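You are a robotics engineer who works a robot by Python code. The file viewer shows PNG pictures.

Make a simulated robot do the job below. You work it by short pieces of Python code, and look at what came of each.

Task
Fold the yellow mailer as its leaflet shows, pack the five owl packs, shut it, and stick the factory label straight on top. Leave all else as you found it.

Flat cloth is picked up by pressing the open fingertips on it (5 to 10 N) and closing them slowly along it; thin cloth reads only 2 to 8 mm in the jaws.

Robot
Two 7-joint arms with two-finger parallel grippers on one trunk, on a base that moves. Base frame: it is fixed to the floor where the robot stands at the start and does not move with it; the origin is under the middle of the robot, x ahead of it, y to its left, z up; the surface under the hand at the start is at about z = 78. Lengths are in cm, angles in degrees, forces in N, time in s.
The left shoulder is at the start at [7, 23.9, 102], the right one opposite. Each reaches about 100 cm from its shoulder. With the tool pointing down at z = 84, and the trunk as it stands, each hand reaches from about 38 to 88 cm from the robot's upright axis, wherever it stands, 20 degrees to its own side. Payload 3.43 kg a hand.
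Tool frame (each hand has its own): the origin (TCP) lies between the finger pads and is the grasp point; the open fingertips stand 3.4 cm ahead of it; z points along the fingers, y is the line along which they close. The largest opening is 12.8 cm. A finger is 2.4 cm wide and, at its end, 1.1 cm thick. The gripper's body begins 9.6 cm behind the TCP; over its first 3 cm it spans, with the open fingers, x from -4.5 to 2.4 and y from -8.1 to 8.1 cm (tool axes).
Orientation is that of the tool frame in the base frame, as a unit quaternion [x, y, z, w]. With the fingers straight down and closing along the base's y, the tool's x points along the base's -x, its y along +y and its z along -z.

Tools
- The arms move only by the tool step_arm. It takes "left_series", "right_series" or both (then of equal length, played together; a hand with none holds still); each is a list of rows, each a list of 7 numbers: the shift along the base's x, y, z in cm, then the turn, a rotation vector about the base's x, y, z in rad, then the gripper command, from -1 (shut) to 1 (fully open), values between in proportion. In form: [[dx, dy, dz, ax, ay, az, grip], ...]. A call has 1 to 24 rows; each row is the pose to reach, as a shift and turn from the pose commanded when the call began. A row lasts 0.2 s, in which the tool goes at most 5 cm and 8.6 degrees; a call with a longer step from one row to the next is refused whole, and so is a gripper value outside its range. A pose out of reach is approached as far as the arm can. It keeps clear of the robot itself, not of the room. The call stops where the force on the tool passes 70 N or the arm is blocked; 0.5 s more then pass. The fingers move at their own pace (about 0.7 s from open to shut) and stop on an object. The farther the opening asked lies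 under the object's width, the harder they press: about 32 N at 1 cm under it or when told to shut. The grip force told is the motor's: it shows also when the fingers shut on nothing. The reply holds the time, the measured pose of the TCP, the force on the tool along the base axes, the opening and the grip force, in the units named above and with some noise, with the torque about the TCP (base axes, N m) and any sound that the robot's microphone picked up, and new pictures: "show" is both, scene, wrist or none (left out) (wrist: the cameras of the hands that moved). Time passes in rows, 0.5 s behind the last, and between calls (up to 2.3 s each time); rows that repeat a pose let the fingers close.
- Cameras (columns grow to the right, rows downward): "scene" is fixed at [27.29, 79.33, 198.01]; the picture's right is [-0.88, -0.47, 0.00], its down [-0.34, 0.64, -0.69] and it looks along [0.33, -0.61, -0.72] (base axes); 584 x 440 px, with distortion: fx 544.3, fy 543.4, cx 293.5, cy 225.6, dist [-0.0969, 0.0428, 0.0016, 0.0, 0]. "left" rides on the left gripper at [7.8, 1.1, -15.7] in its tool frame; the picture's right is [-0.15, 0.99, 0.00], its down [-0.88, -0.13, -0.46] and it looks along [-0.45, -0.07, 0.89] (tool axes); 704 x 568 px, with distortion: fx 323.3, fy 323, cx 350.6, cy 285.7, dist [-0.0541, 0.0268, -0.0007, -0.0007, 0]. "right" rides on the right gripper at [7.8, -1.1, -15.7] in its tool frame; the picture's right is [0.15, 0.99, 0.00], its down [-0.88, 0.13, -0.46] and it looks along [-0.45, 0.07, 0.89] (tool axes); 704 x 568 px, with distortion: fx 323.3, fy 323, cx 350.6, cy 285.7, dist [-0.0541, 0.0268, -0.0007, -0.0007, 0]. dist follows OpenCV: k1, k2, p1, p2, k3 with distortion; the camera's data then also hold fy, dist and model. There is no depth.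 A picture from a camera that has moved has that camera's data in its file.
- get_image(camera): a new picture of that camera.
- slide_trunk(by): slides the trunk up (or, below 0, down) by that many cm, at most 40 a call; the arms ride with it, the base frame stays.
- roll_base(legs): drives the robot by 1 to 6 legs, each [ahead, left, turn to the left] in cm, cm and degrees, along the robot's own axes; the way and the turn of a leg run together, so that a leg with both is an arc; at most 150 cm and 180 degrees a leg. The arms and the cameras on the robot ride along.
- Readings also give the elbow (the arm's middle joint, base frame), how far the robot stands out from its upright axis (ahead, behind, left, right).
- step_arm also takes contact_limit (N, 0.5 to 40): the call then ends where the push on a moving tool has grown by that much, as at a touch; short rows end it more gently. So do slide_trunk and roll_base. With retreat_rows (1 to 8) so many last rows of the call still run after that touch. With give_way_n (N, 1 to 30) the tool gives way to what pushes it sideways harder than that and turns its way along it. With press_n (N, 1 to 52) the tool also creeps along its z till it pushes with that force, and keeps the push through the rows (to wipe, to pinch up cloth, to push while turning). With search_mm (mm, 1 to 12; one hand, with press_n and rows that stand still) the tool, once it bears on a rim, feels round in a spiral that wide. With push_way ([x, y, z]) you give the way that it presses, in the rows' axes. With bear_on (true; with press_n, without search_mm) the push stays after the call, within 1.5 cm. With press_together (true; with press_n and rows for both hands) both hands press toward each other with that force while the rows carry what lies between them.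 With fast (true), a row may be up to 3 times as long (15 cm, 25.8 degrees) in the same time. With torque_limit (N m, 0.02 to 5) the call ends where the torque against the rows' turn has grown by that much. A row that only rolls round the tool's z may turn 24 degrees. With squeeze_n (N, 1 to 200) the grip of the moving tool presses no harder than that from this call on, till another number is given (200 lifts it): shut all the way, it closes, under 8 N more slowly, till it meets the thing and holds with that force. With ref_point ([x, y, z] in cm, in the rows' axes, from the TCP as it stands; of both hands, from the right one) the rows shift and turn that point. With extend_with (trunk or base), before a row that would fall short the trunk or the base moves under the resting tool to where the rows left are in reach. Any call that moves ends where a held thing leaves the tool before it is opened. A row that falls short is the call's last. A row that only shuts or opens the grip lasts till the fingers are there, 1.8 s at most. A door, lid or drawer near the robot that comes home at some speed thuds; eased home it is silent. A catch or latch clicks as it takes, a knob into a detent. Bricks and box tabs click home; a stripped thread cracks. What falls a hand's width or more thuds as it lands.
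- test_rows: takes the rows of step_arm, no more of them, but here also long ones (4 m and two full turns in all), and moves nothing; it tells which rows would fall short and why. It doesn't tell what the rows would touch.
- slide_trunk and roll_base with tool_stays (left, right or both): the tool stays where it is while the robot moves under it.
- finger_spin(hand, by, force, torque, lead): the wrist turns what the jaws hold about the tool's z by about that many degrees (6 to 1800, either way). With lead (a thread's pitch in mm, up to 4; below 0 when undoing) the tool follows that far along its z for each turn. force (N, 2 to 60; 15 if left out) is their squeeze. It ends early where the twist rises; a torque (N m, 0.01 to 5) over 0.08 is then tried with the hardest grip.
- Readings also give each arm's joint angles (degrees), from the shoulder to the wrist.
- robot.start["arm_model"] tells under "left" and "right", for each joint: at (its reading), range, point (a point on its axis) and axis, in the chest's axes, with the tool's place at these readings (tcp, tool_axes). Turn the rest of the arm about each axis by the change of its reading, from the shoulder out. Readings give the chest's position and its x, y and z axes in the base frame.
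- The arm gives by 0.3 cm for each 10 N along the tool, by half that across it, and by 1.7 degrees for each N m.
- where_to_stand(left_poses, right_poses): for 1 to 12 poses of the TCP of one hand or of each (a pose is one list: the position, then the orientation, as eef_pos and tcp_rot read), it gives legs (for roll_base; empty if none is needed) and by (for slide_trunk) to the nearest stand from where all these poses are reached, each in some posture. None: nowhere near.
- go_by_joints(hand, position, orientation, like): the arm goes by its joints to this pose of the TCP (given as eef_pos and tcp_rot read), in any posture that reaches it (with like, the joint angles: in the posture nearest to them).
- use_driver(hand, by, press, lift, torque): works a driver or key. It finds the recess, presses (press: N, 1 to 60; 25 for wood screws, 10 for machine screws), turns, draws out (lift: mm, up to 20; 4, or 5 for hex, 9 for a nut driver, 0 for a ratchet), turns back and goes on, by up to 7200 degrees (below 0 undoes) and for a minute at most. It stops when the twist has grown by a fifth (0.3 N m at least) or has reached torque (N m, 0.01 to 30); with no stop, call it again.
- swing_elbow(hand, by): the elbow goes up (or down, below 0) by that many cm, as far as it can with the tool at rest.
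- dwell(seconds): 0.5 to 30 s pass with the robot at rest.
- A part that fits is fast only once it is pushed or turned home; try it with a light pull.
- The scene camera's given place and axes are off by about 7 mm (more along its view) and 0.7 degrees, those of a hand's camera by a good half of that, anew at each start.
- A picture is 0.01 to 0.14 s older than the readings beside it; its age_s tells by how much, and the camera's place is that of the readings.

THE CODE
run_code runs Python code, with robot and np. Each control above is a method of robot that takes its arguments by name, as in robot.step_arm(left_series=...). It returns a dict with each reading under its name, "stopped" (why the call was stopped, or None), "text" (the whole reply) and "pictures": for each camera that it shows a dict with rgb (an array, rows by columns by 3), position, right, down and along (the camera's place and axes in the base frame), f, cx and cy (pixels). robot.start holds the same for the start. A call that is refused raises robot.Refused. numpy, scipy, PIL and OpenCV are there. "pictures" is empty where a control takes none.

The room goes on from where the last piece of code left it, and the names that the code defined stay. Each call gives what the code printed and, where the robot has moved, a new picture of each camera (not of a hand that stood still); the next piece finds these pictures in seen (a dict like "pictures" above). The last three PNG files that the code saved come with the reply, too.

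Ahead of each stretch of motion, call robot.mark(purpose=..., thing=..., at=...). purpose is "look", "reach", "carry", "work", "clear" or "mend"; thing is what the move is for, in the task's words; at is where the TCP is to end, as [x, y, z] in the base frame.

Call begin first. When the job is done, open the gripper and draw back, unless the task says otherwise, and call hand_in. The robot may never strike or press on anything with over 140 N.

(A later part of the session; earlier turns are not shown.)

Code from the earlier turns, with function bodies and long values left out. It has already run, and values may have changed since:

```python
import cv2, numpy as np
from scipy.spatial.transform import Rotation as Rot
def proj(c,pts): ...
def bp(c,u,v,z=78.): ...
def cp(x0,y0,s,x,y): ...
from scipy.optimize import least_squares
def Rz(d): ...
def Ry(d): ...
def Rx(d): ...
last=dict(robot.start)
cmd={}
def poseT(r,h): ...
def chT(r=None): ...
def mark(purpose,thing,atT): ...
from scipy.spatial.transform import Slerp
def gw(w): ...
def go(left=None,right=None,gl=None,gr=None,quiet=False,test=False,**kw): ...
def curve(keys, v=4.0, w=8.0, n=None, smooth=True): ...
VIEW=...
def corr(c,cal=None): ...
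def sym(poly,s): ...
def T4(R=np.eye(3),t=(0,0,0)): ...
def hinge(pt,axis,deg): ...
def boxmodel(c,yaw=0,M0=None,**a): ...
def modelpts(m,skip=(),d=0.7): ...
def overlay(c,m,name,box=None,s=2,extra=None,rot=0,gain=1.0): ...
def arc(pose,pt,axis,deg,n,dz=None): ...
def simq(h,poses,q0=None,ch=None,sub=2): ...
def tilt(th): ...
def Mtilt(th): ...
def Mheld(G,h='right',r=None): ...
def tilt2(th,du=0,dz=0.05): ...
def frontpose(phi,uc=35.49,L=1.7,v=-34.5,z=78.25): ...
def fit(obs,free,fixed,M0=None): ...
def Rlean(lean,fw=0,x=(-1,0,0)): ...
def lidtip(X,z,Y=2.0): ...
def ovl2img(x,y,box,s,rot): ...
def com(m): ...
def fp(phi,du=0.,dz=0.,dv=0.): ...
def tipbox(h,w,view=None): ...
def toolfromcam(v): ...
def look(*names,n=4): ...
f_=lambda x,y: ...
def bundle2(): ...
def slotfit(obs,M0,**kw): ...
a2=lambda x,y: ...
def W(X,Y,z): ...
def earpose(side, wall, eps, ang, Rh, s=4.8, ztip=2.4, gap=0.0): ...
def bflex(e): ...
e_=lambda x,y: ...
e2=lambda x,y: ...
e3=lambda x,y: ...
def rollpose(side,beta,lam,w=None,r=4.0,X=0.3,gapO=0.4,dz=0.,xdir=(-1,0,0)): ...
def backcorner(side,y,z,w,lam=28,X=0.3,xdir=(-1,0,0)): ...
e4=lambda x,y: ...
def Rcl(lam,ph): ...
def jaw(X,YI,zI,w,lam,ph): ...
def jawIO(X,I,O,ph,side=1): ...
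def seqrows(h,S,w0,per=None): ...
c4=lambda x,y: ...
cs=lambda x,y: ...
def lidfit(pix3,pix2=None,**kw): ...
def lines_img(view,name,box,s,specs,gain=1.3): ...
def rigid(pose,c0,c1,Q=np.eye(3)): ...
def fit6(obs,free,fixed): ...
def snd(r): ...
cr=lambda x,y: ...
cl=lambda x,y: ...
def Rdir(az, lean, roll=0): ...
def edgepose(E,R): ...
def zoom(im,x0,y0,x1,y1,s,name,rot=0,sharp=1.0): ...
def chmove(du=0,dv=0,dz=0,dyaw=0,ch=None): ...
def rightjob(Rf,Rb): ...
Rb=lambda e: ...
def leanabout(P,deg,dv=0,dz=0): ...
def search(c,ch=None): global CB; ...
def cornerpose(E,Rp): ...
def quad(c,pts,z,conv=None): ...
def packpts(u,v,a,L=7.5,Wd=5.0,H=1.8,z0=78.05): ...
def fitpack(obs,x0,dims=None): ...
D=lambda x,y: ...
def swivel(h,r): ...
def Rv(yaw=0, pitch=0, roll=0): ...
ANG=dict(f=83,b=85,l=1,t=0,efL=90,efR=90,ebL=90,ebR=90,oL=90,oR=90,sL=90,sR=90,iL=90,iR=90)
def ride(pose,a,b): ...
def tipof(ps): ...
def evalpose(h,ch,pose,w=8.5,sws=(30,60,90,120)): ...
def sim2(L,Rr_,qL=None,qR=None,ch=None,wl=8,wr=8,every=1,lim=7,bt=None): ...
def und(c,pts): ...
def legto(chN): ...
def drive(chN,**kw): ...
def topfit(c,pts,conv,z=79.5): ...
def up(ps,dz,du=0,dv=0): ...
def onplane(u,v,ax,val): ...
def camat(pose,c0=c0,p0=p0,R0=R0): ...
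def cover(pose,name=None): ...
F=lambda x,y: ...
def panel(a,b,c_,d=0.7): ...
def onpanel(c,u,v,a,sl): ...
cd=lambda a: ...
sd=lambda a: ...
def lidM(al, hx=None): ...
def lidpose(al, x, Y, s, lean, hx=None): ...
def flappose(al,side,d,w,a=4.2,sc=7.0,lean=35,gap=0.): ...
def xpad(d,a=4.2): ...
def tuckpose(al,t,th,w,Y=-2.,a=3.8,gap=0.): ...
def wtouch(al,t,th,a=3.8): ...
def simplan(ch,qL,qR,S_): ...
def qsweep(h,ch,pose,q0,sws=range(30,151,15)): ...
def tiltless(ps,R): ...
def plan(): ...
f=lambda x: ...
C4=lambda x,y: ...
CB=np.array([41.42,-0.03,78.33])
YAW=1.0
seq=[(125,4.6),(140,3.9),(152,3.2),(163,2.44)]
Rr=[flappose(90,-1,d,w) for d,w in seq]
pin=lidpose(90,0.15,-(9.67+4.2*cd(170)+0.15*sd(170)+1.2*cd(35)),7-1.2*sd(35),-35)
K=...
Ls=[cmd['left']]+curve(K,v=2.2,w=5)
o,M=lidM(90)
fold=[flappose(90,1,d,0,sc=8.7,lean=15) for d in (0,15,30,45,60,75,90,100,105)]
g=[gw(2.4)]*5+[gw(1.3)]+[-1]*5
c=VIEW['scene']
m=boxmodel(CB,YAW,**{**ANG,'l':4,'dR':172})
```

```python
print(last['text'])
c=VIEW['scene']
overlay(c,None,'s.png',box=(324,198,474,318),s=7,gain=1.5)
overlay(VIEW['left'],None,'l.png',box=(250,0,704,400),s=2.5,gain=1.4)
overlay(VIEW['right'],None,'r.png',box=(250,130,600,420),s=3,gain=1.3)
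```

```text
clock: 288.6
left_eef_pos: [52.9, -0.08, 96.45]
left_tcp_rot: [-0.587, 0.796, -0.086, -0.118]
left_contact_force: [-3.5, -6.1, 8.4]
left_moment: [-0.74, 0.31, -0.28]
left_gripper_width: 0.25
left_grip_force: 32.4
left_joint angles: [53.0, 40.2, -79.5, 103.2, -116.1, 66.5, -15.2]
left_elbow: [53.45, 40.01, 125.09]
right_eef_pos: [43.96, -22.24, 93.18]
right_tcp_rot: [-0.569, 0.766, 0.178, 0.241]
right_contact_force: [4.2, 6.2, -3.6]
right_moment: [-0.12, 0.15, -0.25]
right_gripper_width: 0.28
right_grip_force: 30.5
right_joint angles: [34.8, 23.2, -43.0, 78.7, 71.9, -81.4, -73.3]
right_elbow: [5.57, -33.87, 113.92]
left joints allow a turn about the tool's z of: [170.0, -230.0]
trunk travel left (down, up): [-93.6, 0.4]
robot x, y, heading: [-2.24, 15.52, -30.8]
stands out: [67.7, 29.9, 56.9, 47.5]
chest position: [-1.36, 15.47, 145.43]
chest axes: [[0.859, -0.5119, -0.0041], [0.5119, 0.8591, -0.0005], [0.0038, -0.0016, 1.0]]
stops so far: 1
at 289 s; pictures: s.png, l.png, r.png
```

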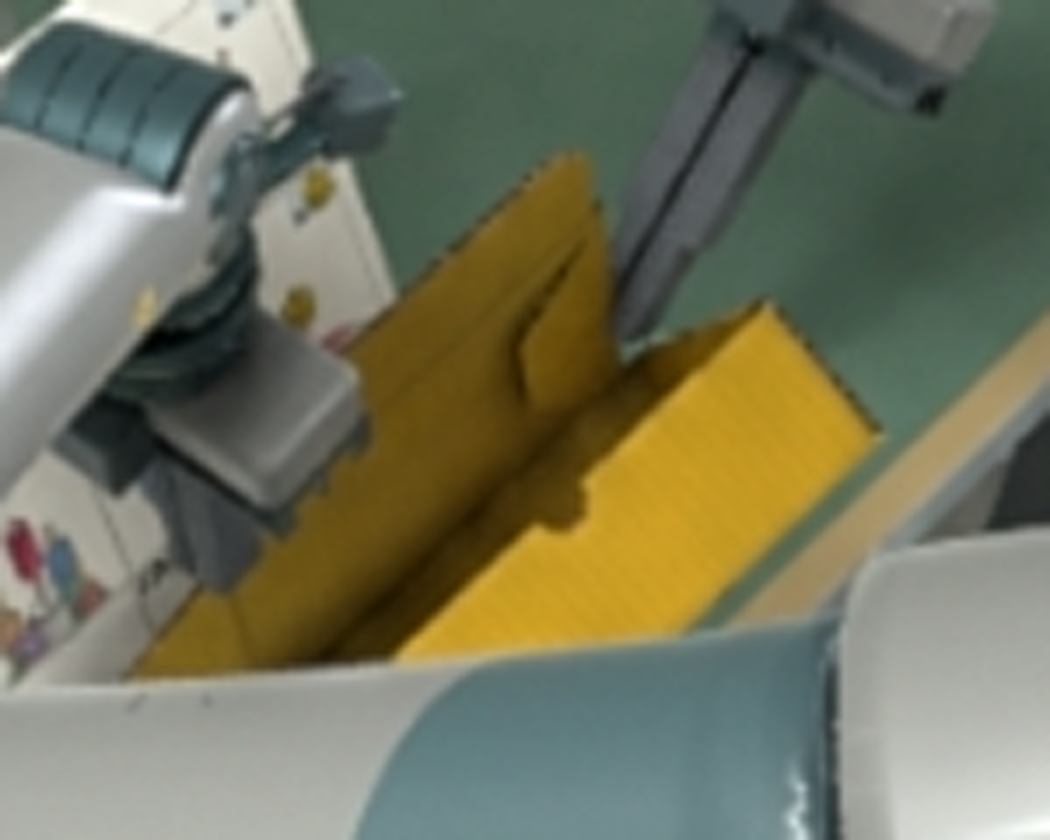

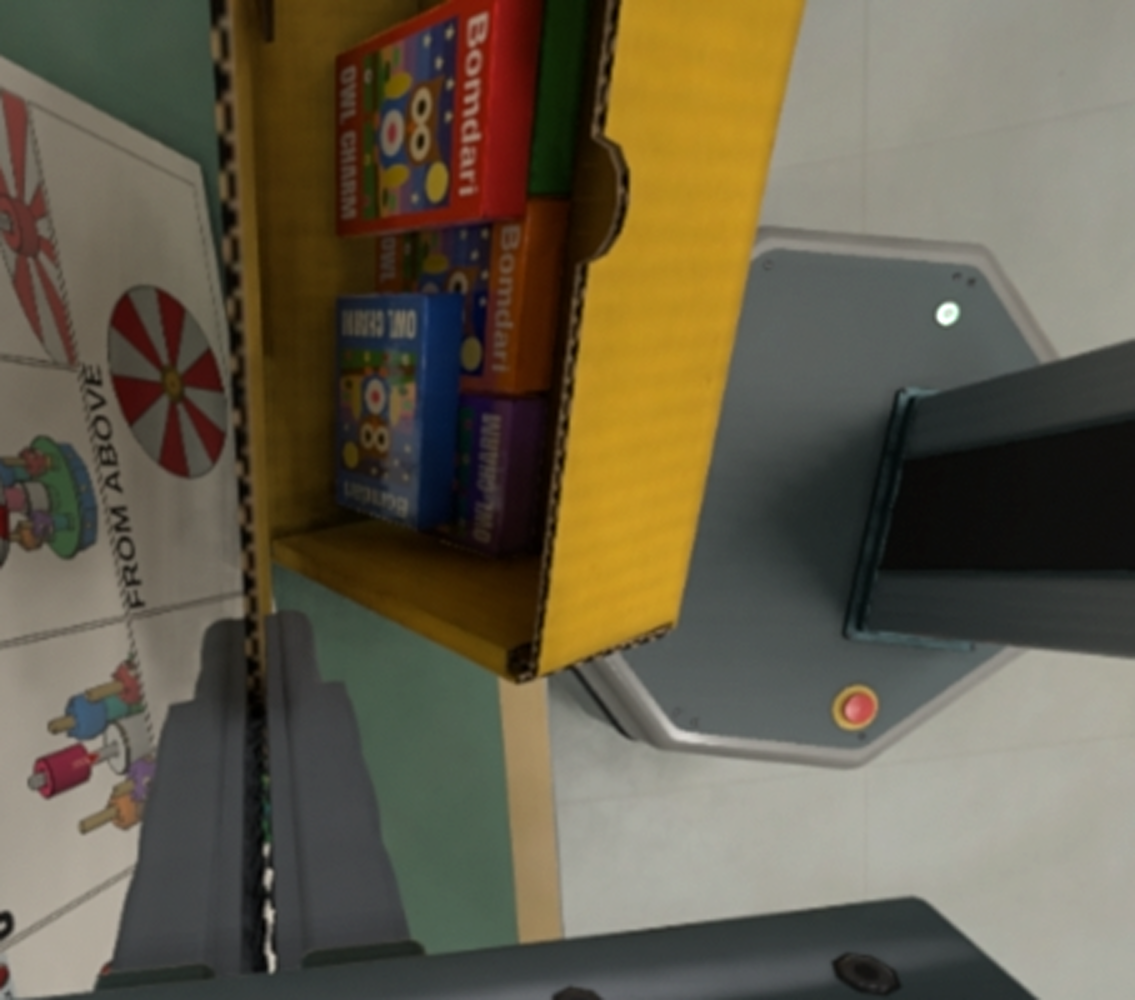

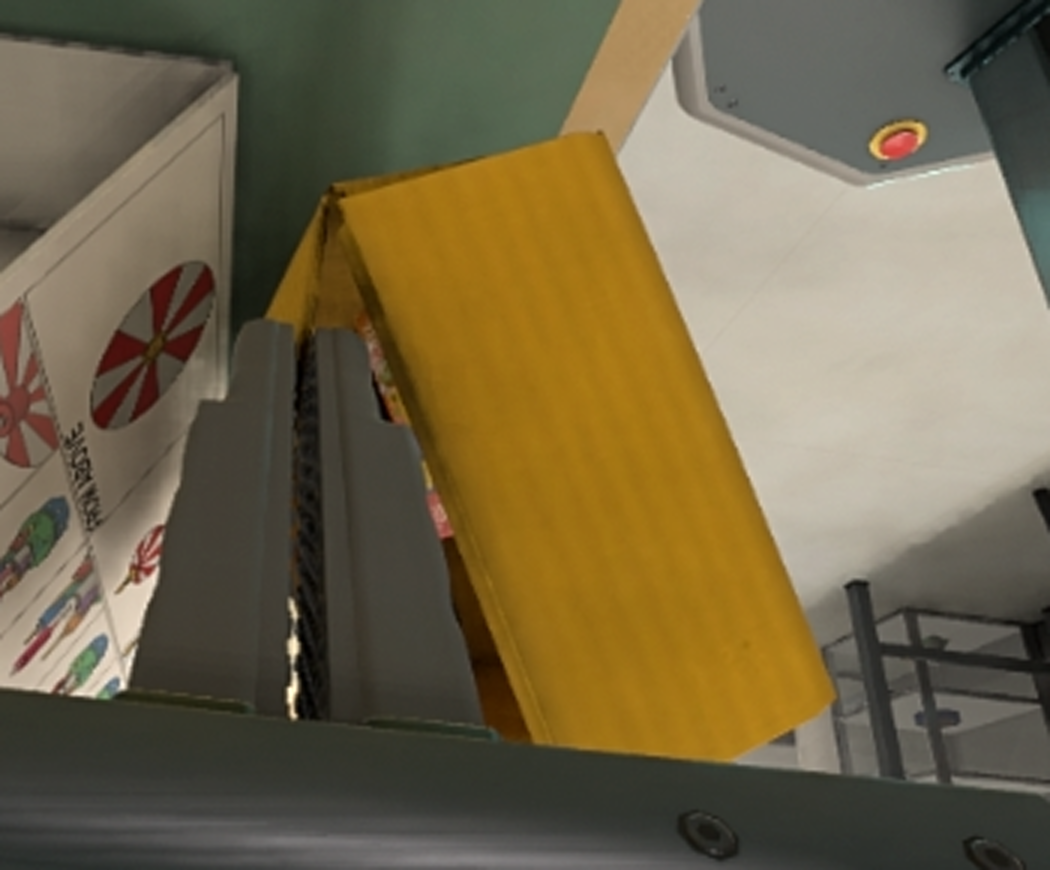

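```python
def fit6(obs,free,fixed,extra=None):
    names=list(free)
    def mk(x):
        d=dict(fixed); d.update(zip(names,x))
        M0=T4(Rz(d.get('yaw',0))@Rx(d.get('roll',0))@Ry(d.get('pitch',0)),[d['u'],d['v'],d.get('z',78.33)])
        return boxmodel(None,M0=M0,**d),d,M0
    def f(x):
        m,d,M0=mk(x); e=[proj(corr(VIEW[v]),m[pn][i])[0]-np.array(uv) for v,pn,i,uv in obs]+[0.01*(x-np.array(list(free.values())))]
        if extra: e.append(np.atleast_1d(extra(m,d,M0)))
        return np.concatenate(e)
    r=least_squares(f,list(free.values())); m,d,M0=mk(r.x)
    print({k:round(float(v),2) for k,v in zip(names,r.x)},'res',np.round(r.fun[:2*len(obs)],1),np.round(r.fun[2*len(obs)+len(names):],2)); return m,d,M0
S=lambda x,y:cp(x,y,324,198,7) if False else (324+(x+.5)/7-.5,198+(y+.5)/7-.5)
Lc=lambda x,y:(250+(x+.5)/2.5-.5,(y+.5)/2.5-.5)
Rc=lambda x,y:(250+(x+.5)/3-.5,130+(y+.5)/3-.5)
obs=[('scene','front',8,S(765,303)),('scene','front',0,S(878,433)),('scene','front',3,S(535,525)),('scene','front',7,S(585,483)),
('left','front',2,Lc(535,675)),('left','front',1,Lc(676,625)),('left','front',3,Lc(582,262)),('left','front',7,Lc(600,138)),
('right','oR',1,Rc(600,135)),('right','oR',0,Rc(833,695)),('right','oR',2,Rc(340,197)),('scene','tuck',6,S(580,153))]
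m0=boxmodel(CB,YAW,**ANG)
for k in ('front','oR','tuck'): print(k,m0[k]-CB)
def ex(m,d,M0):
    n=np.cross(m['lid'][1]-m['lid'][0],m['lid'][3]-m['lid'][0]); n/=np.linalg.norm(n)
    return [5*n@(tipof(poseT(last,'left'))-m['lid'][0]),5*n@(tipof(poseT(last,'right'))-m['lid'][0])]
m,d,M0=fit6(obs,dict(u=42,v=4,z=82,yaw=-5,pitch=30,roll=0,l=35),{**ANG,'dR':165},ex)
for k in ('base','lid','tuck','dL','dR'): print(k,m[k])
overlay(VIEW['scene'],m,'s.png',box=(324,198,474,338),s=7,gain=1.5)
overlay(VIEW['left'],m,'l.png',box=(250,0,704,400),s=2.5,gain=1.4)
overlay(VIEW['right'],m,'r.png',box=(250,130,600,420),s=3,gain=1.3)
```

```text
front [[ -6.48 -10.61   0.  ]
 [ -6.84  10.38   0.  ]
 [ -7.61  10.37   6.29]
 [ -7.45   0.92   6.29]
 [ -7.35   0.62   5.55]
 [ -7.3   -0.13   5.25]
 [ -7.33  -0.88   5.55]
 [ -7.41  -1.18   6.29]
 [ -7.25 -10.63   6.29]]
oR [[ -6.61 -11.12   0.  ]
 [  6.99 -10.88   0.  ]
 [  6.99 -10.88   6.2 ]
 [ -6.61 -11.12   6.2 ]]
tuck [[ 8.27 -9.16 19.15]
 [ 7.95  9.44 19.15]
 [ 8.21  9.44 22.88]
 [ 8.31  8.85 24.27]
 [ 8.38  7.45 24.84]
 [ 8.63 -7.15 24.84]
 [ 8.62 -8.55 24.27]
 [ 8.53 -9.15 22.88]]
{'u': 40.46, 'v': 3.97, 'z': 86.76, 'yaw': -5.58, 'pitch': 60.67, 'roll': -16.98, 'l': 66.56} res [-0.4  0.5 -0.8  1.6 -0.5 -0.5 -1.5 -0.2  0.4  2.7 -1.1 -0.9  1.4 -0.4 -0.1 -0.3 -1.7 -3.1 -0.2  2.4  1.5 -0.9 -0.7 -0.5] [0.66 0.76]
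base [[36.36 -4.5  95.52]
 [42.52 -8.51 84.42]
 [44.57 12.43 77.99]
 [38.4  16.44 89.1 ]]
lid [[48.4  -7.12 86.52]
 [50.21 11.44 80.83]
 [50.38 15.22 93.2 ]
 [48.57 -3.34 98.9 ]]
tuck [[ 48.61  -2.91  98.77]
 [ 50.34  14.79  93.33]
 [ 50.38  15.88  96.9 ]
 [ 50.35  15.72  98.41]
 [ 50.22  14.55  99.37]
 [ 48.87   0.65 103.63]
 [ 48.73  -0.84 103.5 ]
 [ 48.66  -1.82 102.33]]
dL [[50.21 11.47 81.2 ]
 [50.37 13.17 81.21]
 [50.54 15.19 82.05]
 [50.78 18.21 84.68]
 [50.84 19.58 89.17]
 [50.36 14.92 92.49]]
dR [[48.41 -6.94 86.85]
 [48.14 -5.26 86.87]
 [47.88 -3.24 87.72]
 [47.56 -0.25 90.36]
 [47.62  1.12 94.86]
 [48.56 -3.49 98.14]]
at 289 s; pictures: s.png, l.png, r.png
```

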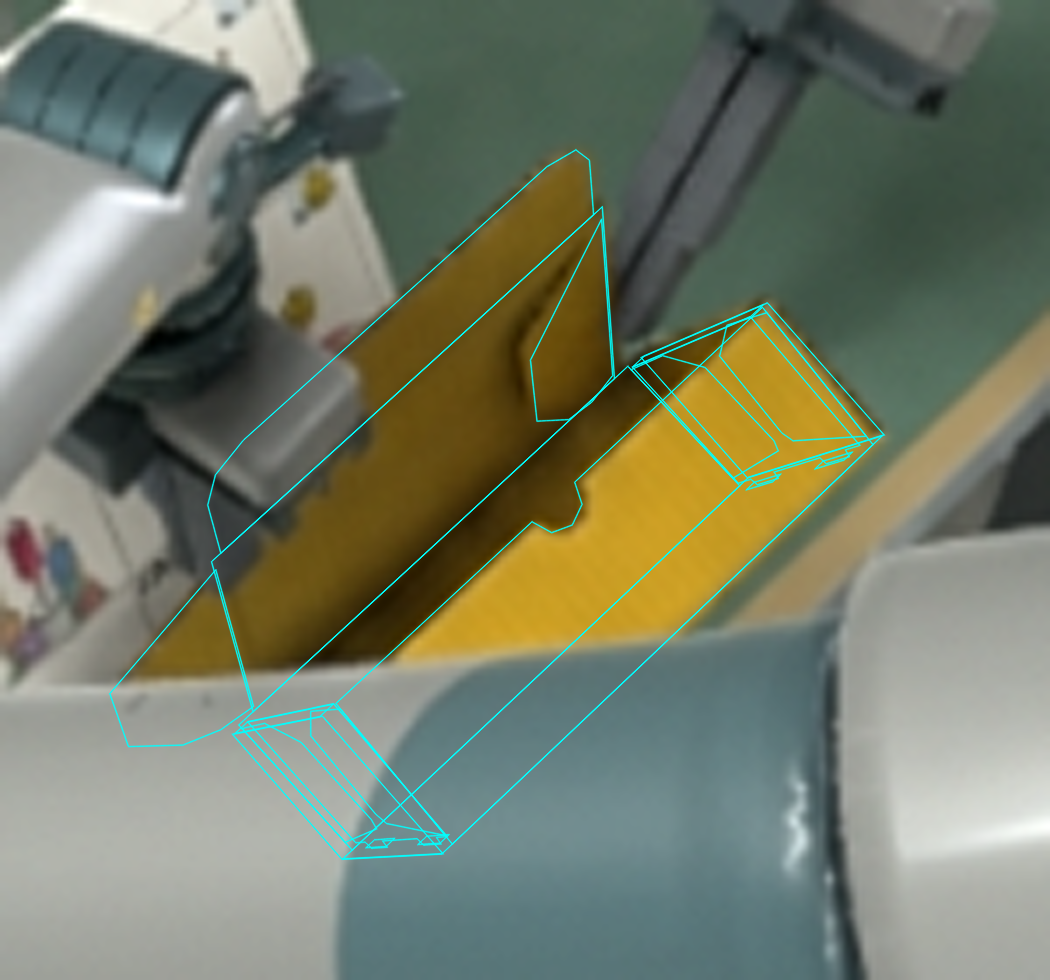

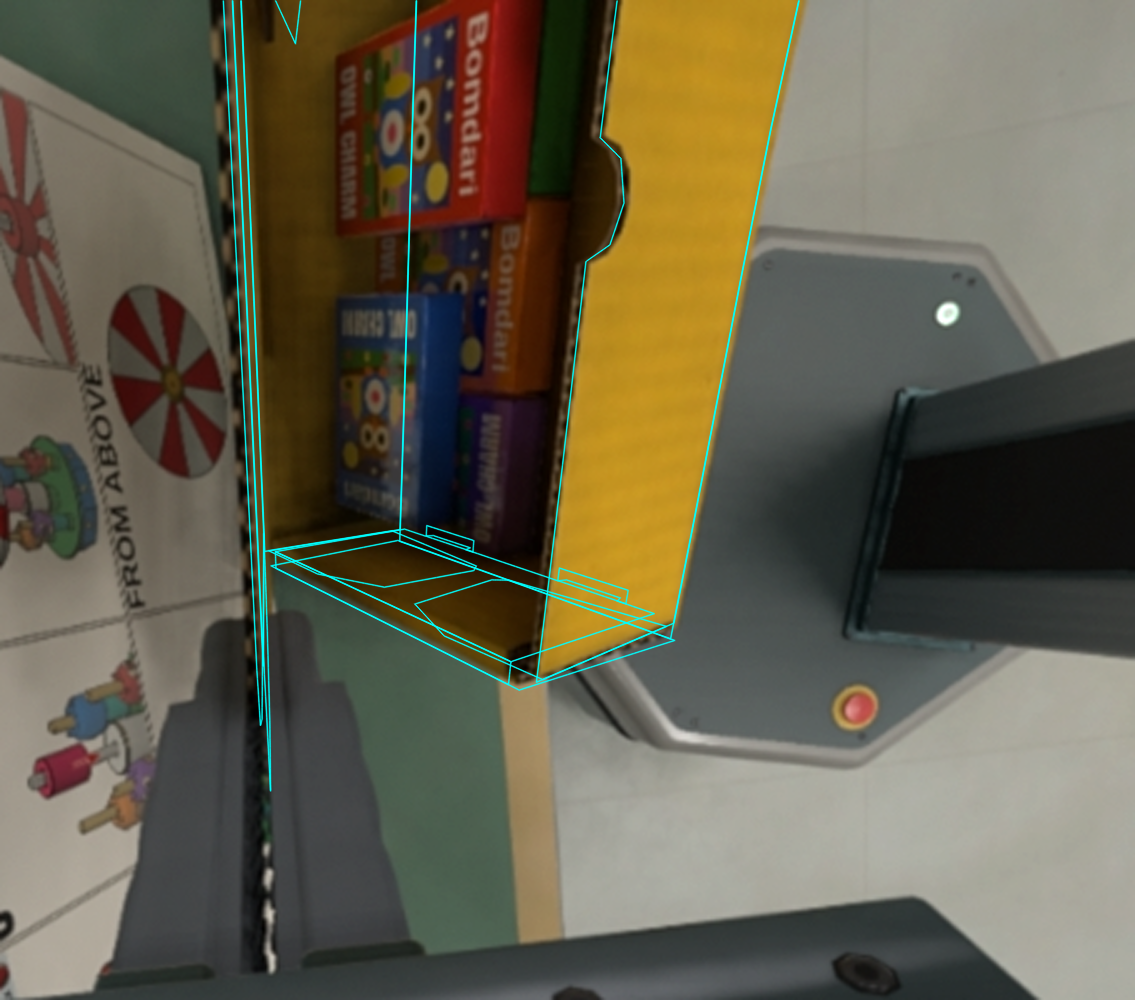

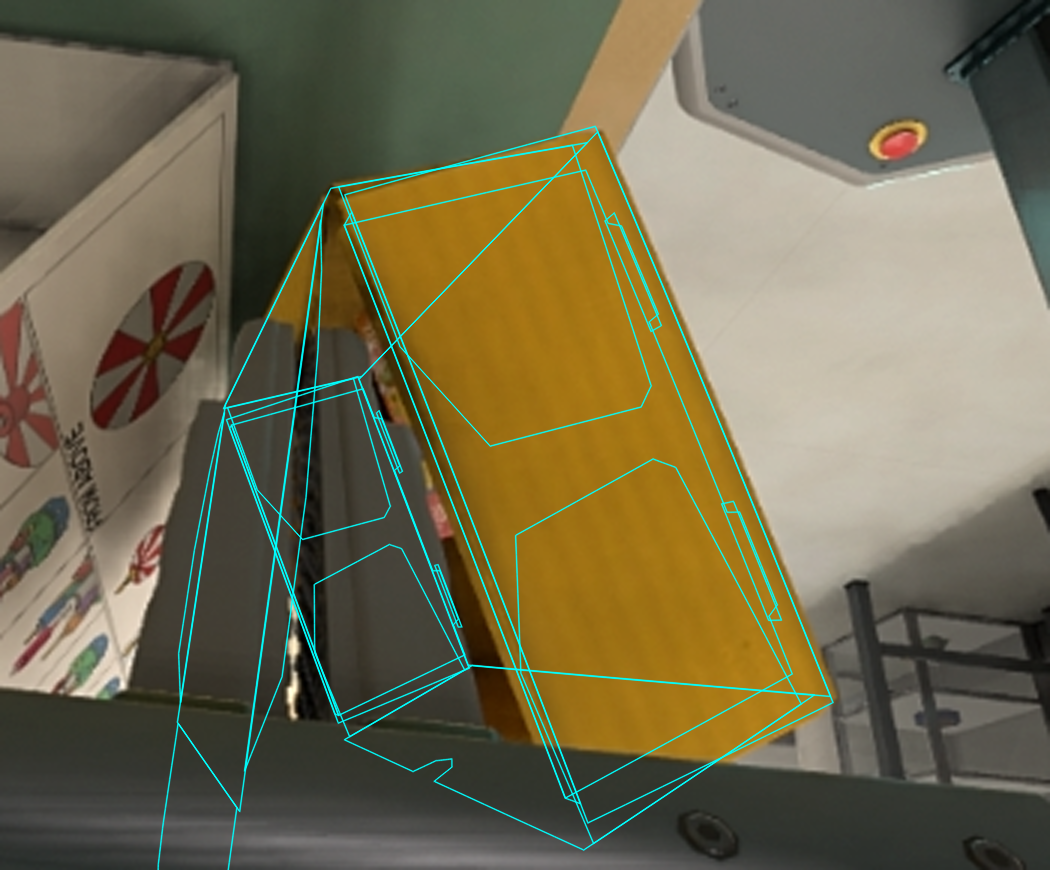

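```python
def lidframe(m):
    p=m['lid']; o=(p[0]+p[1])/2; ey=(p[1]-p[0]); ey/=np.linalg.norm(ey); es=p[3]-p[0]; es/=np.linalg.norm(es)
    return o,np.stack([np.cross(es,ey),ey,es],1)
o0,N0=lidframe(m); o1,N1=lidM(90)
print(o0,N0,np.linalg.det(N0),np.linalg.det(N1),N1)
REL={}
for h in ('left','right'):
    p,R=poseT(last,h); REL[h]=(N0.T@(p-o0),N0.T@R); print(h,'tip in lid',N0.T@(tipof((p,R))-o0),'z',N0.T@R[:,2],'y',N0.T@R[:,1])
def onlid(h,o,N): return (o+N@REL[h][0],N@REL[h][1])
FL=np.diag([-1.,1,1]) if np.linalg.det(N0)<0 else np.eye(3)
def lidkey(al,dz=0,du=0): o,N=lidM(al); return (o+np.array([du,0,dz]),N@FL)
keys=[(o0,N0@FL),lidkey(86,0.35,-0.15),lidkey(72,-0.05)]
path=curve(keys,n=18)
Ls=[onlid('left',o,N@FL) for o,N in path]; Rs=[onlid('right',o,N@FL) for o,N in path]
for (o,N),a,b in zip(path,Ls,Rs): print(o+9.75*N[:,1],o-9.75*N[:,1],tipof(a),tipof(b))
sim2(Ls,Rs,wl=0.3,wr=0.3,every=3)
```

```text
[49.3   2.16 83.67] [[-1.    0.09  0.01]
 [ 0.09  0.95  0.29]
 [-0.01 -0.29  0.96]] -1.0000000000000002 -1.0 [[-1.   -0.02 -0.  ]
 [-0.02  1.   -0.  ]
 [-0.    0.    1.  ]]
left tip in lid [-0.13  9.41 12.83] z [-0.01  0.   -1.  ] y [ 1.   -0.1  -0.01]
right tip in lid [-0.15 -9.84  4.02] z [ 0.07  0.78 -0.62] y [ 0.99 -0.1  -0.02]
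[50.07 11.31 81.11] [48.36 -7.36 86.49] [50.26 14.52 93.54] [48.54 -6.34 90.38]
[49.81 11.07 81.62] [48.31 -7.77 86.42] [49.89 13.91 94.13] [48.44 -6.87 90.34]
[49.56 10.84 82.11] [48.26 -8.15 86.33] [49.52 13.3  94.7 ] [48.36 -7.37 90.27]
[49.32 10.62 82.58] [48.24 -8.5  86.22] [49.17 12.7  95.24] [48.3  -7.84 90.18]
[49.1  10.42 83.02] [48.23 -8.82 86.08] [48.83 12.11 95.74] [48.25 -8.28 90.07]
[48.88 10.24 83.45] [48.23 -9.09 85.92] [48.51 11.54 96.21] [48.23 -8.67 89.92]
[48.68 10.08 83.85] [48.26 -9.32 85.74] [48.22 10.99 96.64] [48.23 -9.02 89.74]
[48.5   9.96 84.23] [48.32 -9.49 85.52] [47.94 10.48 97.04] [48.25 -9.31 89.54]
[48.34  9.88 84.57] [48.39 -9.61 85.28] [47.69 10.01 97.39] [48.3  -9.55 89.3 ]
[48.21  9.84 84.89] [48.49 -9.65 85.01] [47.47  9.57 97.7 ] [48.37 -9.72 89.03]
[48.18  9.84 84.95] [48.52 -9.65 84.95] [47.09  9.48 97.73] [48.29 -9.75 88.96]
[48.18  9.84 84.93] [48.52 -9.65 84.93] [46.66  9.47 97.67] [48.16 -9.75 88.94]
[48.19  9.84 84.91] [48.53 -9.65 84.91] [46.25  9.47 97.59] [48.03 -9.75 88.9 ]
[48.2   9.84 84.87] [48.54 -9.65 84.87] [45.84  9.46 97.48] [47.91 -9.75 88.84]
[48.22  9.84 84.81] [48.56 -9.65 84.81] [45.44  9.45 97.33] [47.8  -9.76 88.75]
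[48.25  9.84 84.73] [48.59 -9.65 84.73] [45.06  9.44 97.15] [47.7  -9.76 88.64]
[48.3   9.84 84.62] [48.64 -9.65 84.62] [44.69  9.44 96.93] [47.62 -9.76 88.5 ]
[48.33  9.84 84.55] [48.67 -9.65 84.55] [44.5   9.43 96.79] [47.58 -9.76 88.42]
0  L tip [50.3 14.5 93.5] el [ 40.  54. 125.] q [  54   39  -80  103 -117   68  -14]  {'owlleaf': 5.8, 'box': 0.1}
   R tip [48.5 -6.3 90.4] el [ 16. -31. 114.] q [ 35  23 -43  77  73 -81 -75]  {'owlleaf': 6.7, 'box': 0.2}
   pair 18.9
3  L tip [49.2 12.7 95.2] el [ 41.  51. 125.] q [  56   35  -81  106 -120   76   -5]  {'box': 0.1}
   R tip [48.3 -7.8 90.2] el [ 15. -31. 114.] q [ 34  24 -40  72  79 -81 -84]  {'box': 0.1}
   pair 18.9
6  L tip [48.2 11.  96.6] el [ 43.  47. 126.] q [  58   31  -83  107 -122   84    3]  {'box': 0.1}
   R tip [48.2 -9.  89.7] el [ 16. -31. 114.] q [ 34  23 -38  66  84 -83 -94]  {'box': 0.1}
   pair 18.9
9  L tip [47.5  9.6 97.7] el [ 44.  43. 126.] q [  60   26  -84  106 -122   90    8]  {'box': 0.4}
   R tip [48.4 -9.7 89. ] el [ 17. -30. 114.] q [  35   22  -37   58   88  -85 -104]  {'box': 0.0}
   pair 18.9
12  L tip [46.2  9.5 97.6] el [ 43.  43. 125.] q [  60   25  -86  111 -129   93   14]  {'box': 1.6}
   R tip [48.  -9.8 88.9] el [ 15. -31. 113.] q [  33   23  -35   62   88  -81 -107]  {'box': 0.1}
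   pair 18.9
15  L tip [45.1  9.4 97.1] el [ 43.  43. 124.] q [  58   24  -89  115 -137   95   19]  {'box': 2.8}
   R tip [47.7 -9.8 88.6] el [ 12. -31. 112.] q [  29   25  -34   66   88  -78 -110]  {'box': 0.0}
   pair 18.9
17  L tip [44.5  9.4 96.8] el [ 43.  42. 124.] q [  58   24  -91  117 -141   96   22]  {'box': 3.3}
   R tip [47.6 -9.8 88.4] el [ 12. -31. 112.] q [  28   25  -33   68   88  -76 -113]  {'box': 0.1}
   pair 18.9
at 289 s; pictures: none, as the robot has not moved
```

```python
oE,NE=lidM(90)
RELE={'left':lidpose(90,0,9.41,12.83,0),'right':lidpose(90,0,-9.84,4.02,-51.5)}
RELE={h:(NE.T@(p-oE),NE.T@R) for h,(p,R) in RELE.items()}
path=curve(keys,n=16)
def blend(h,t):
    a=(REL[h][0],FL@REL[h][1]); b=(RELE[h][0],FL@RELE[h][1])
    R=FL@Slerp([0,1],Rot.from_matrix([a[1],b[1]]))(t).as_matrix(); return a[0]+(b[0]-a[0])*t,R
SER={}
for h in ('left','right'):
    SER[h]=[]
    for i,(o,N) in enumerate(path):
        p,R=blend(h,min(1,(i+1)/9)); N=N@FL; SER[h].append((o+N@p,N@R))
    print(h,tipof(SER[h][-1]),SER[h][-1][1][:,1],SER[h][-1][1][:,2])
mark('mend','yellow mailer',SER['left'][-1][0])
r=go(left=SER['left'],right=SER['right'],contact_limit=25)
look('scene','left','right')
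m=boxmodel(CB,YAW,**{**ANG,'l':23,'dR':165})
overlay(VIEW['scene'],m,'s.png',box=(334,208,484,348),s=6,gain=1.5)
overlay(VIEW['left'],m,'l.png',s=1.5)
overlay(VIEW['right'],m,'r.png',s=1.5)
```

```text
left [44.37  9.43 96.75] [-0.95 -0.02 -0.31] [ 0.31  0.01 -0.95]
right [47.43 -9.77 88.37] [-0.95 -0.02 -0.31] [ 0.18  0.79 -0.59]
t 294.4 stopped: None {"left joints allow a turn about the tool's z of": [230.0, -190.0], "right joints allow a turn about the tool's z of": [280.0, -60.0], 'stops so far': 1}
  left tip [44.56  9.27 96.7 ] z [ 0.31  0.01 -0.95] F [ 0.89 -1.82  1.6 ] M [ 0.19 -0.07 -0.02] w 0.23 32.5 el [ 42.29  42.13 124.11] q [  58   24  -92  117 -140   96   16]
  right tip [47.39 -9.92 88.17] z [ 0.18  0.79 -0.59] F [-0.66  0.11  2.8 ] M [-0.04 -0.15  0.15] w 0.24 29.6 el [  9.05 -31.55 110.79] q [  24   26  -30   72   88  -72 -109]
at 294 s; pictures: scene, right, left, s.png, l.png, r.png
```

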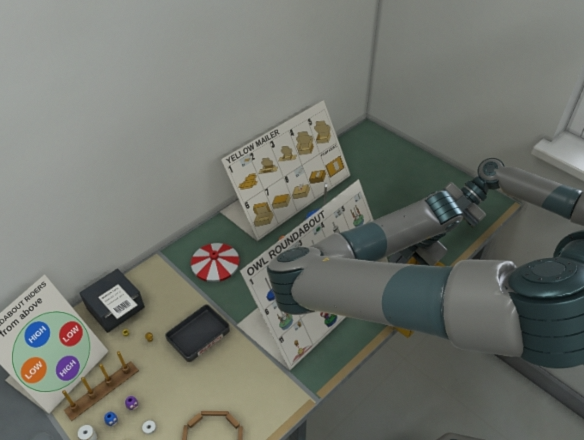

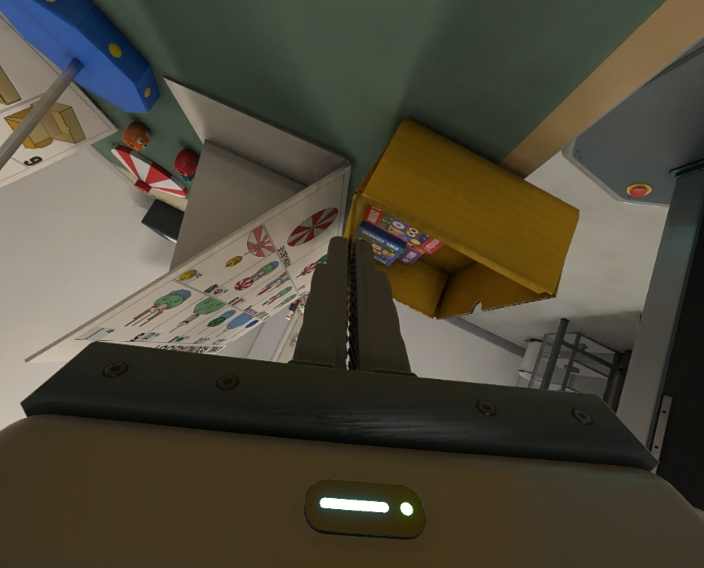

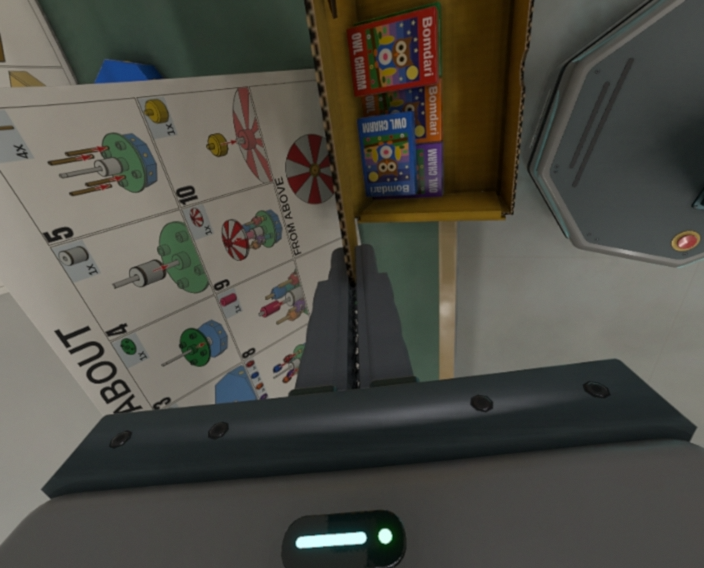

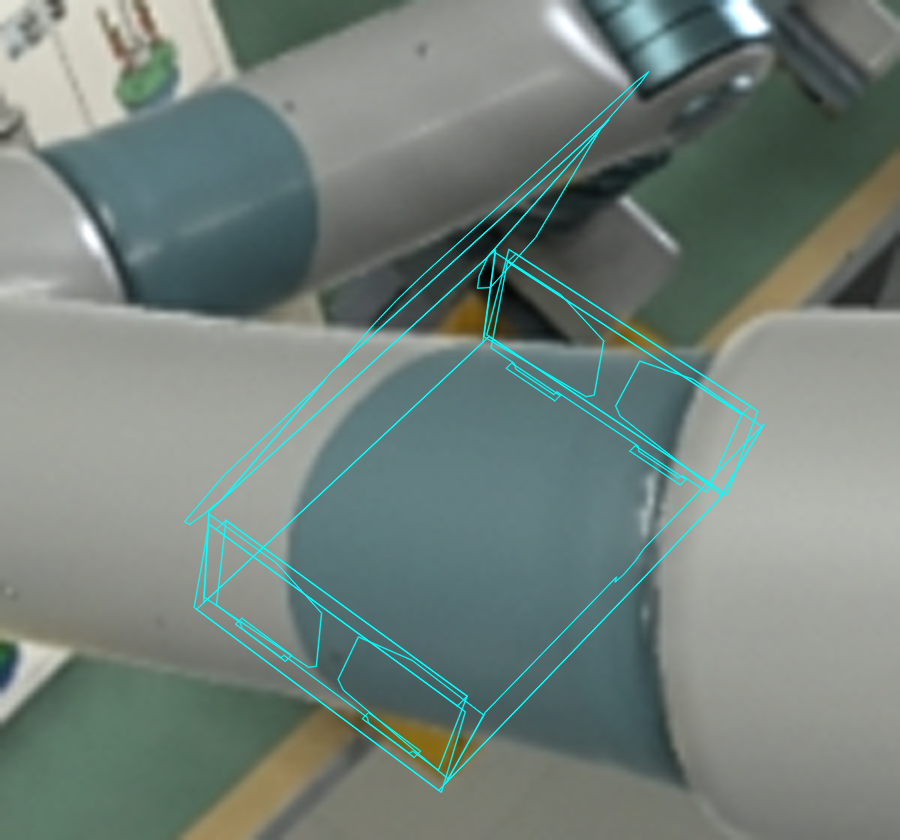

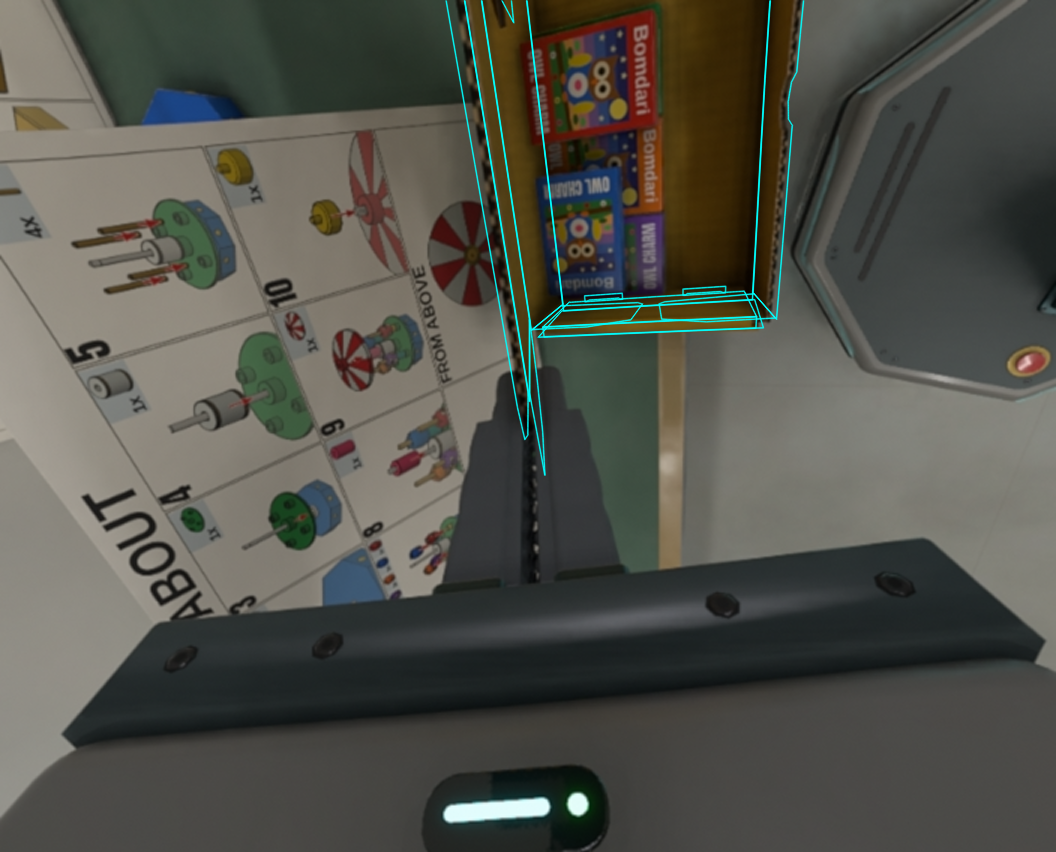

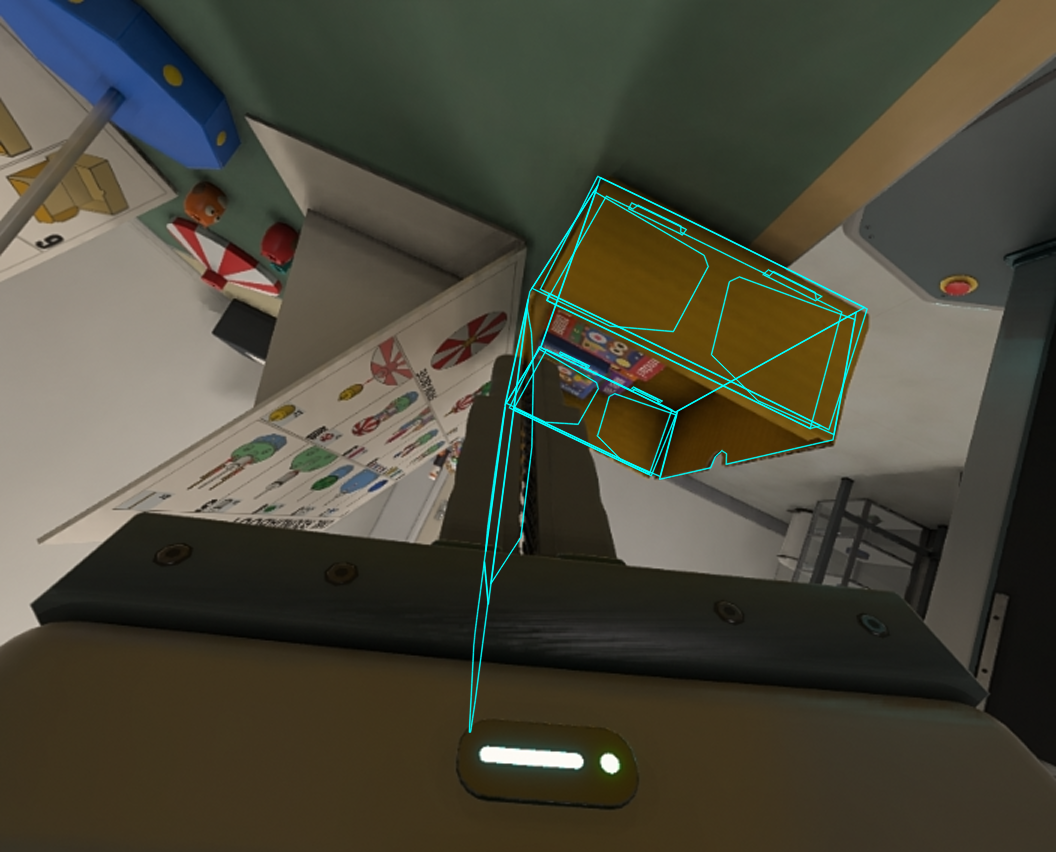

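```python
overlay(VIEW['left'],None,'l.png',box=(290,0,560,300),s=3.5,gain=1.6)
overlay(VIEW['right'],None,'r.png',box=(320,100,600,340),s=4,gain=1.6)
```

```text
at 294 s; pictures: l.png, r.png
```

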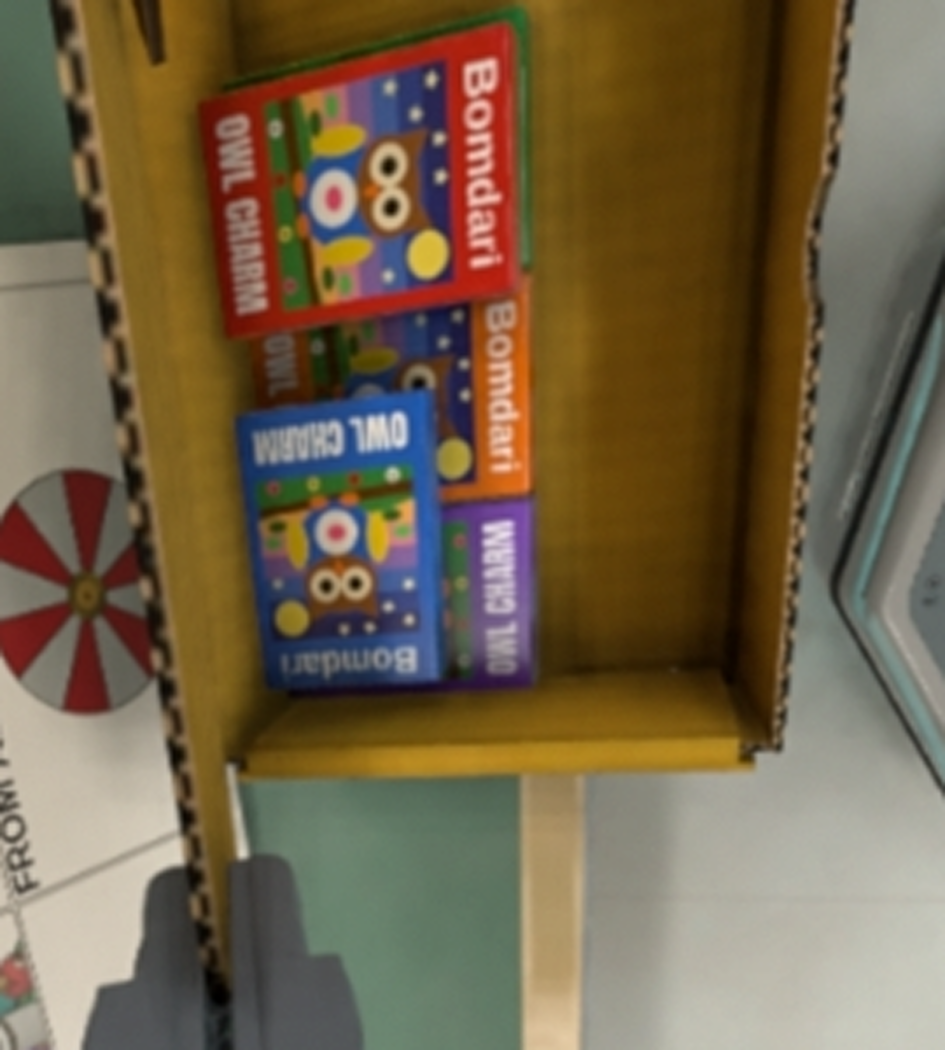

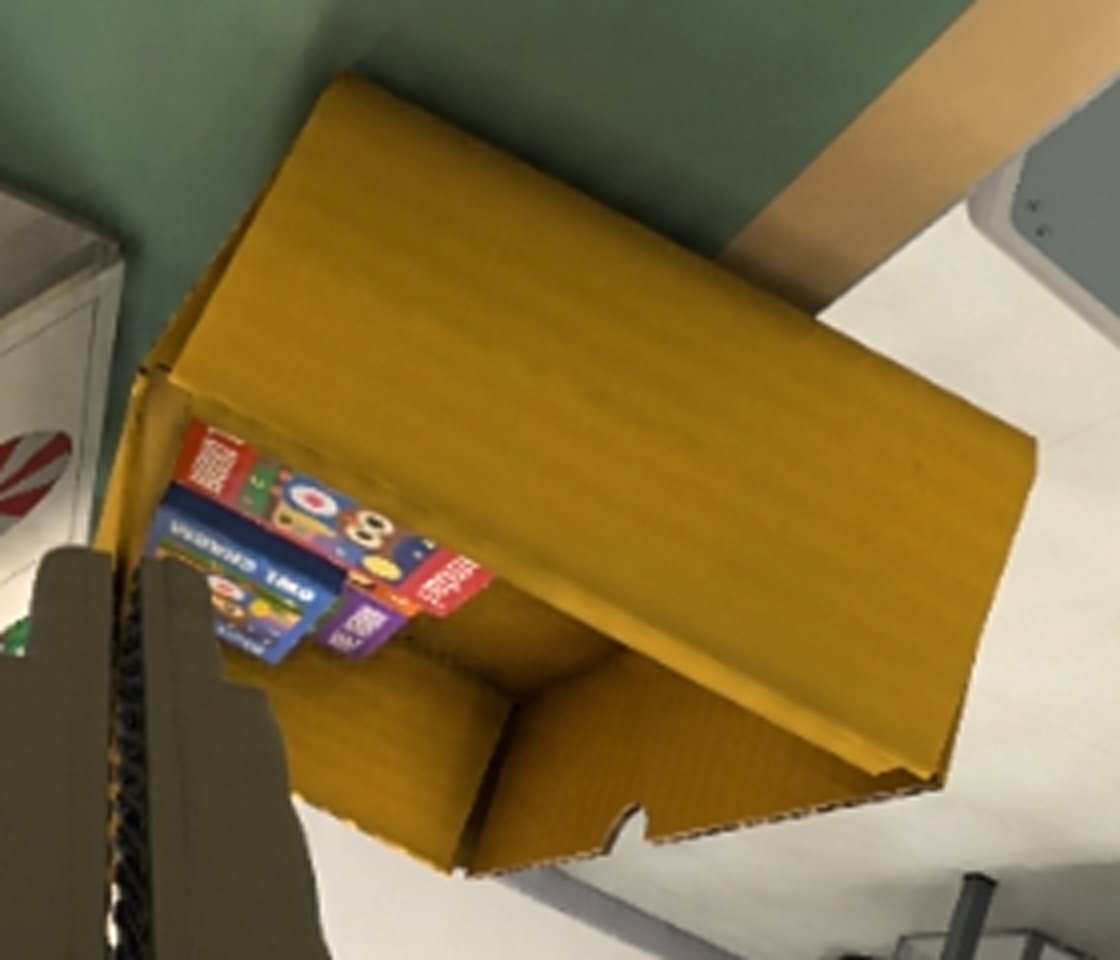

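```python
Lc=lambda x,y:(290+(x+.5)/3.5-.5,(y+.5)/3.5-.5)
Rc=lambda x,y:(320+(x+.5)/4-.5,100+(y+.5)/4-.5)
obs=[('right','oR',1,Rc(338,77)),('right','oR',0,Rc(1034,442)),('right','oR',2,Rc(172,375)),('right','oR',3,Rc(932,776)),('right','front',8,Rc(942,783)),('right','front',2,Rc(468,875)),('right','front',3,Rc(603,853)),('right','front',7,Rc(648,840)),
('left','front',2,Lc(777,747)),('left','front',3,Lc(812,292)),('left','front',7,Lc(828,180)),('left','oL',3,Lc(752,764)),('left','oL',2,Lc(240,775)),('right','back',3,Rc(143,372))]
print(m['back']-CB)
obs[-1]=('right','back',3,Rc(143,372))
m,d,M0=fit6(obs,dict(u=41.4,v=0,z=78.33,yaw=1,pitch=0,roll=0,l=23,f=83,b=86),{**ANG,'dR':165},ex)
m,d,M0=fit6(obs,dict(u=41.4,v=0,yaw=1,l=23,f=83,b=86),{**ANG,'dR':165},ex)
print(m['lid'])
cL=corr(VIEW['left']); Mi=np.linalg.inv(M0)
def inbox(p): return (Mi@np.r_[p,1])[:3]
for nm,z,pts in (('blue',81.4,[(238,412),(432,391),(443,680),(268,687)]),('red',81.4,[(198,100),(510,22),(522,288),(224,337)]),('purple',79.95,[(533,497),(535,686),(445,688)]),('orange',79.95,[(530,275),(532,495)]),('green',79.95,[(527,6),(226,83)])):
    print(nm,[inbox(bp(cL,*Lc(x,y),z)) for x,y in pts])
overlay(VIEW['left'],m,'l.png',box=(290,0,560,300),s=3.5,gain=1.6)
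overlay(VIEW['right'],m,'r.png',box=(320,100,600,340),s=4,gain=1.6)
```

```text
[[  6.84 -10.38   0.  ]
 [  6.48  10.61   0.  ]
 [  7.02  10.62   6.25]
 [  7.39 -10.37   6.25]]
{'u': 41.33, 'v': -0.18, 'z': 78.35, 'yaw': -0.19, 'pitch': 0.84, 'roll': -0.71, 'l': 25.42, 'f': 85.05, 'b': 84.25} res [-1.1 -2.   2.6  0.5  0.5 -0.2  0.5 -2.4 -2.6  1.3 -0.8 -0.6 -0.2 -1.3 -1.   0.1 -0.4  0.5  2.2  1.8  1.3 -1.9  1.   1.  -1.7  0.6 -0.6  1. ] [ 0.1  -0.34]
{'u': 41.37, 'v': -0.06, 'yaw': -0.35, 'l': 25.86, 'f': 85.29, 'b': 83.43} res [-1.2 -1.6  1.9 -1.9  2.1 -0.2  2.2 -5.2 -1.4 -1.6 -1.  -0.6  0.2 -2.1 -0.5 -1.  -0.4  1.2  2.4  2.8  1.5 -0.6  1.3  1.7 -2.   1.5 -0.3  0.5] [ 0.04 -0.13]
[[48.68 -9.85 84.56]
 [48.8   9.65 84.56]
 [44.53  9.67 96.77]
 [44.41 -9.83 96.77]]
blue [array([6.47, 1.72, 3.07]), array([1.27, 1.82, 3.07]), array([1.27, 9.21, 3.07]), array([6.45, 9.16, 3.07])]
red [array([ 6.64, -5.21,  3.07]), array([-0.75, -5.29,  3.07]), array([-0.98, -0.16,  3.07]), array([ 6.64, -0.1 ,  3.07])]
purple [array([-1.11,  4.72,  1.62]), array([-1.16,  9.85,  1.62]), array([1.44, 9.79, 1.62])]
orange [array([-1.06, -0.48,  1.62]), array([-1.09,  4.67,  1.62])]
green [array([-1.  , -5.8 ,  1.62]), array([ 6.32, -5.72,  1.62])]
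at 294 s; pictures: l.png, r.png
```

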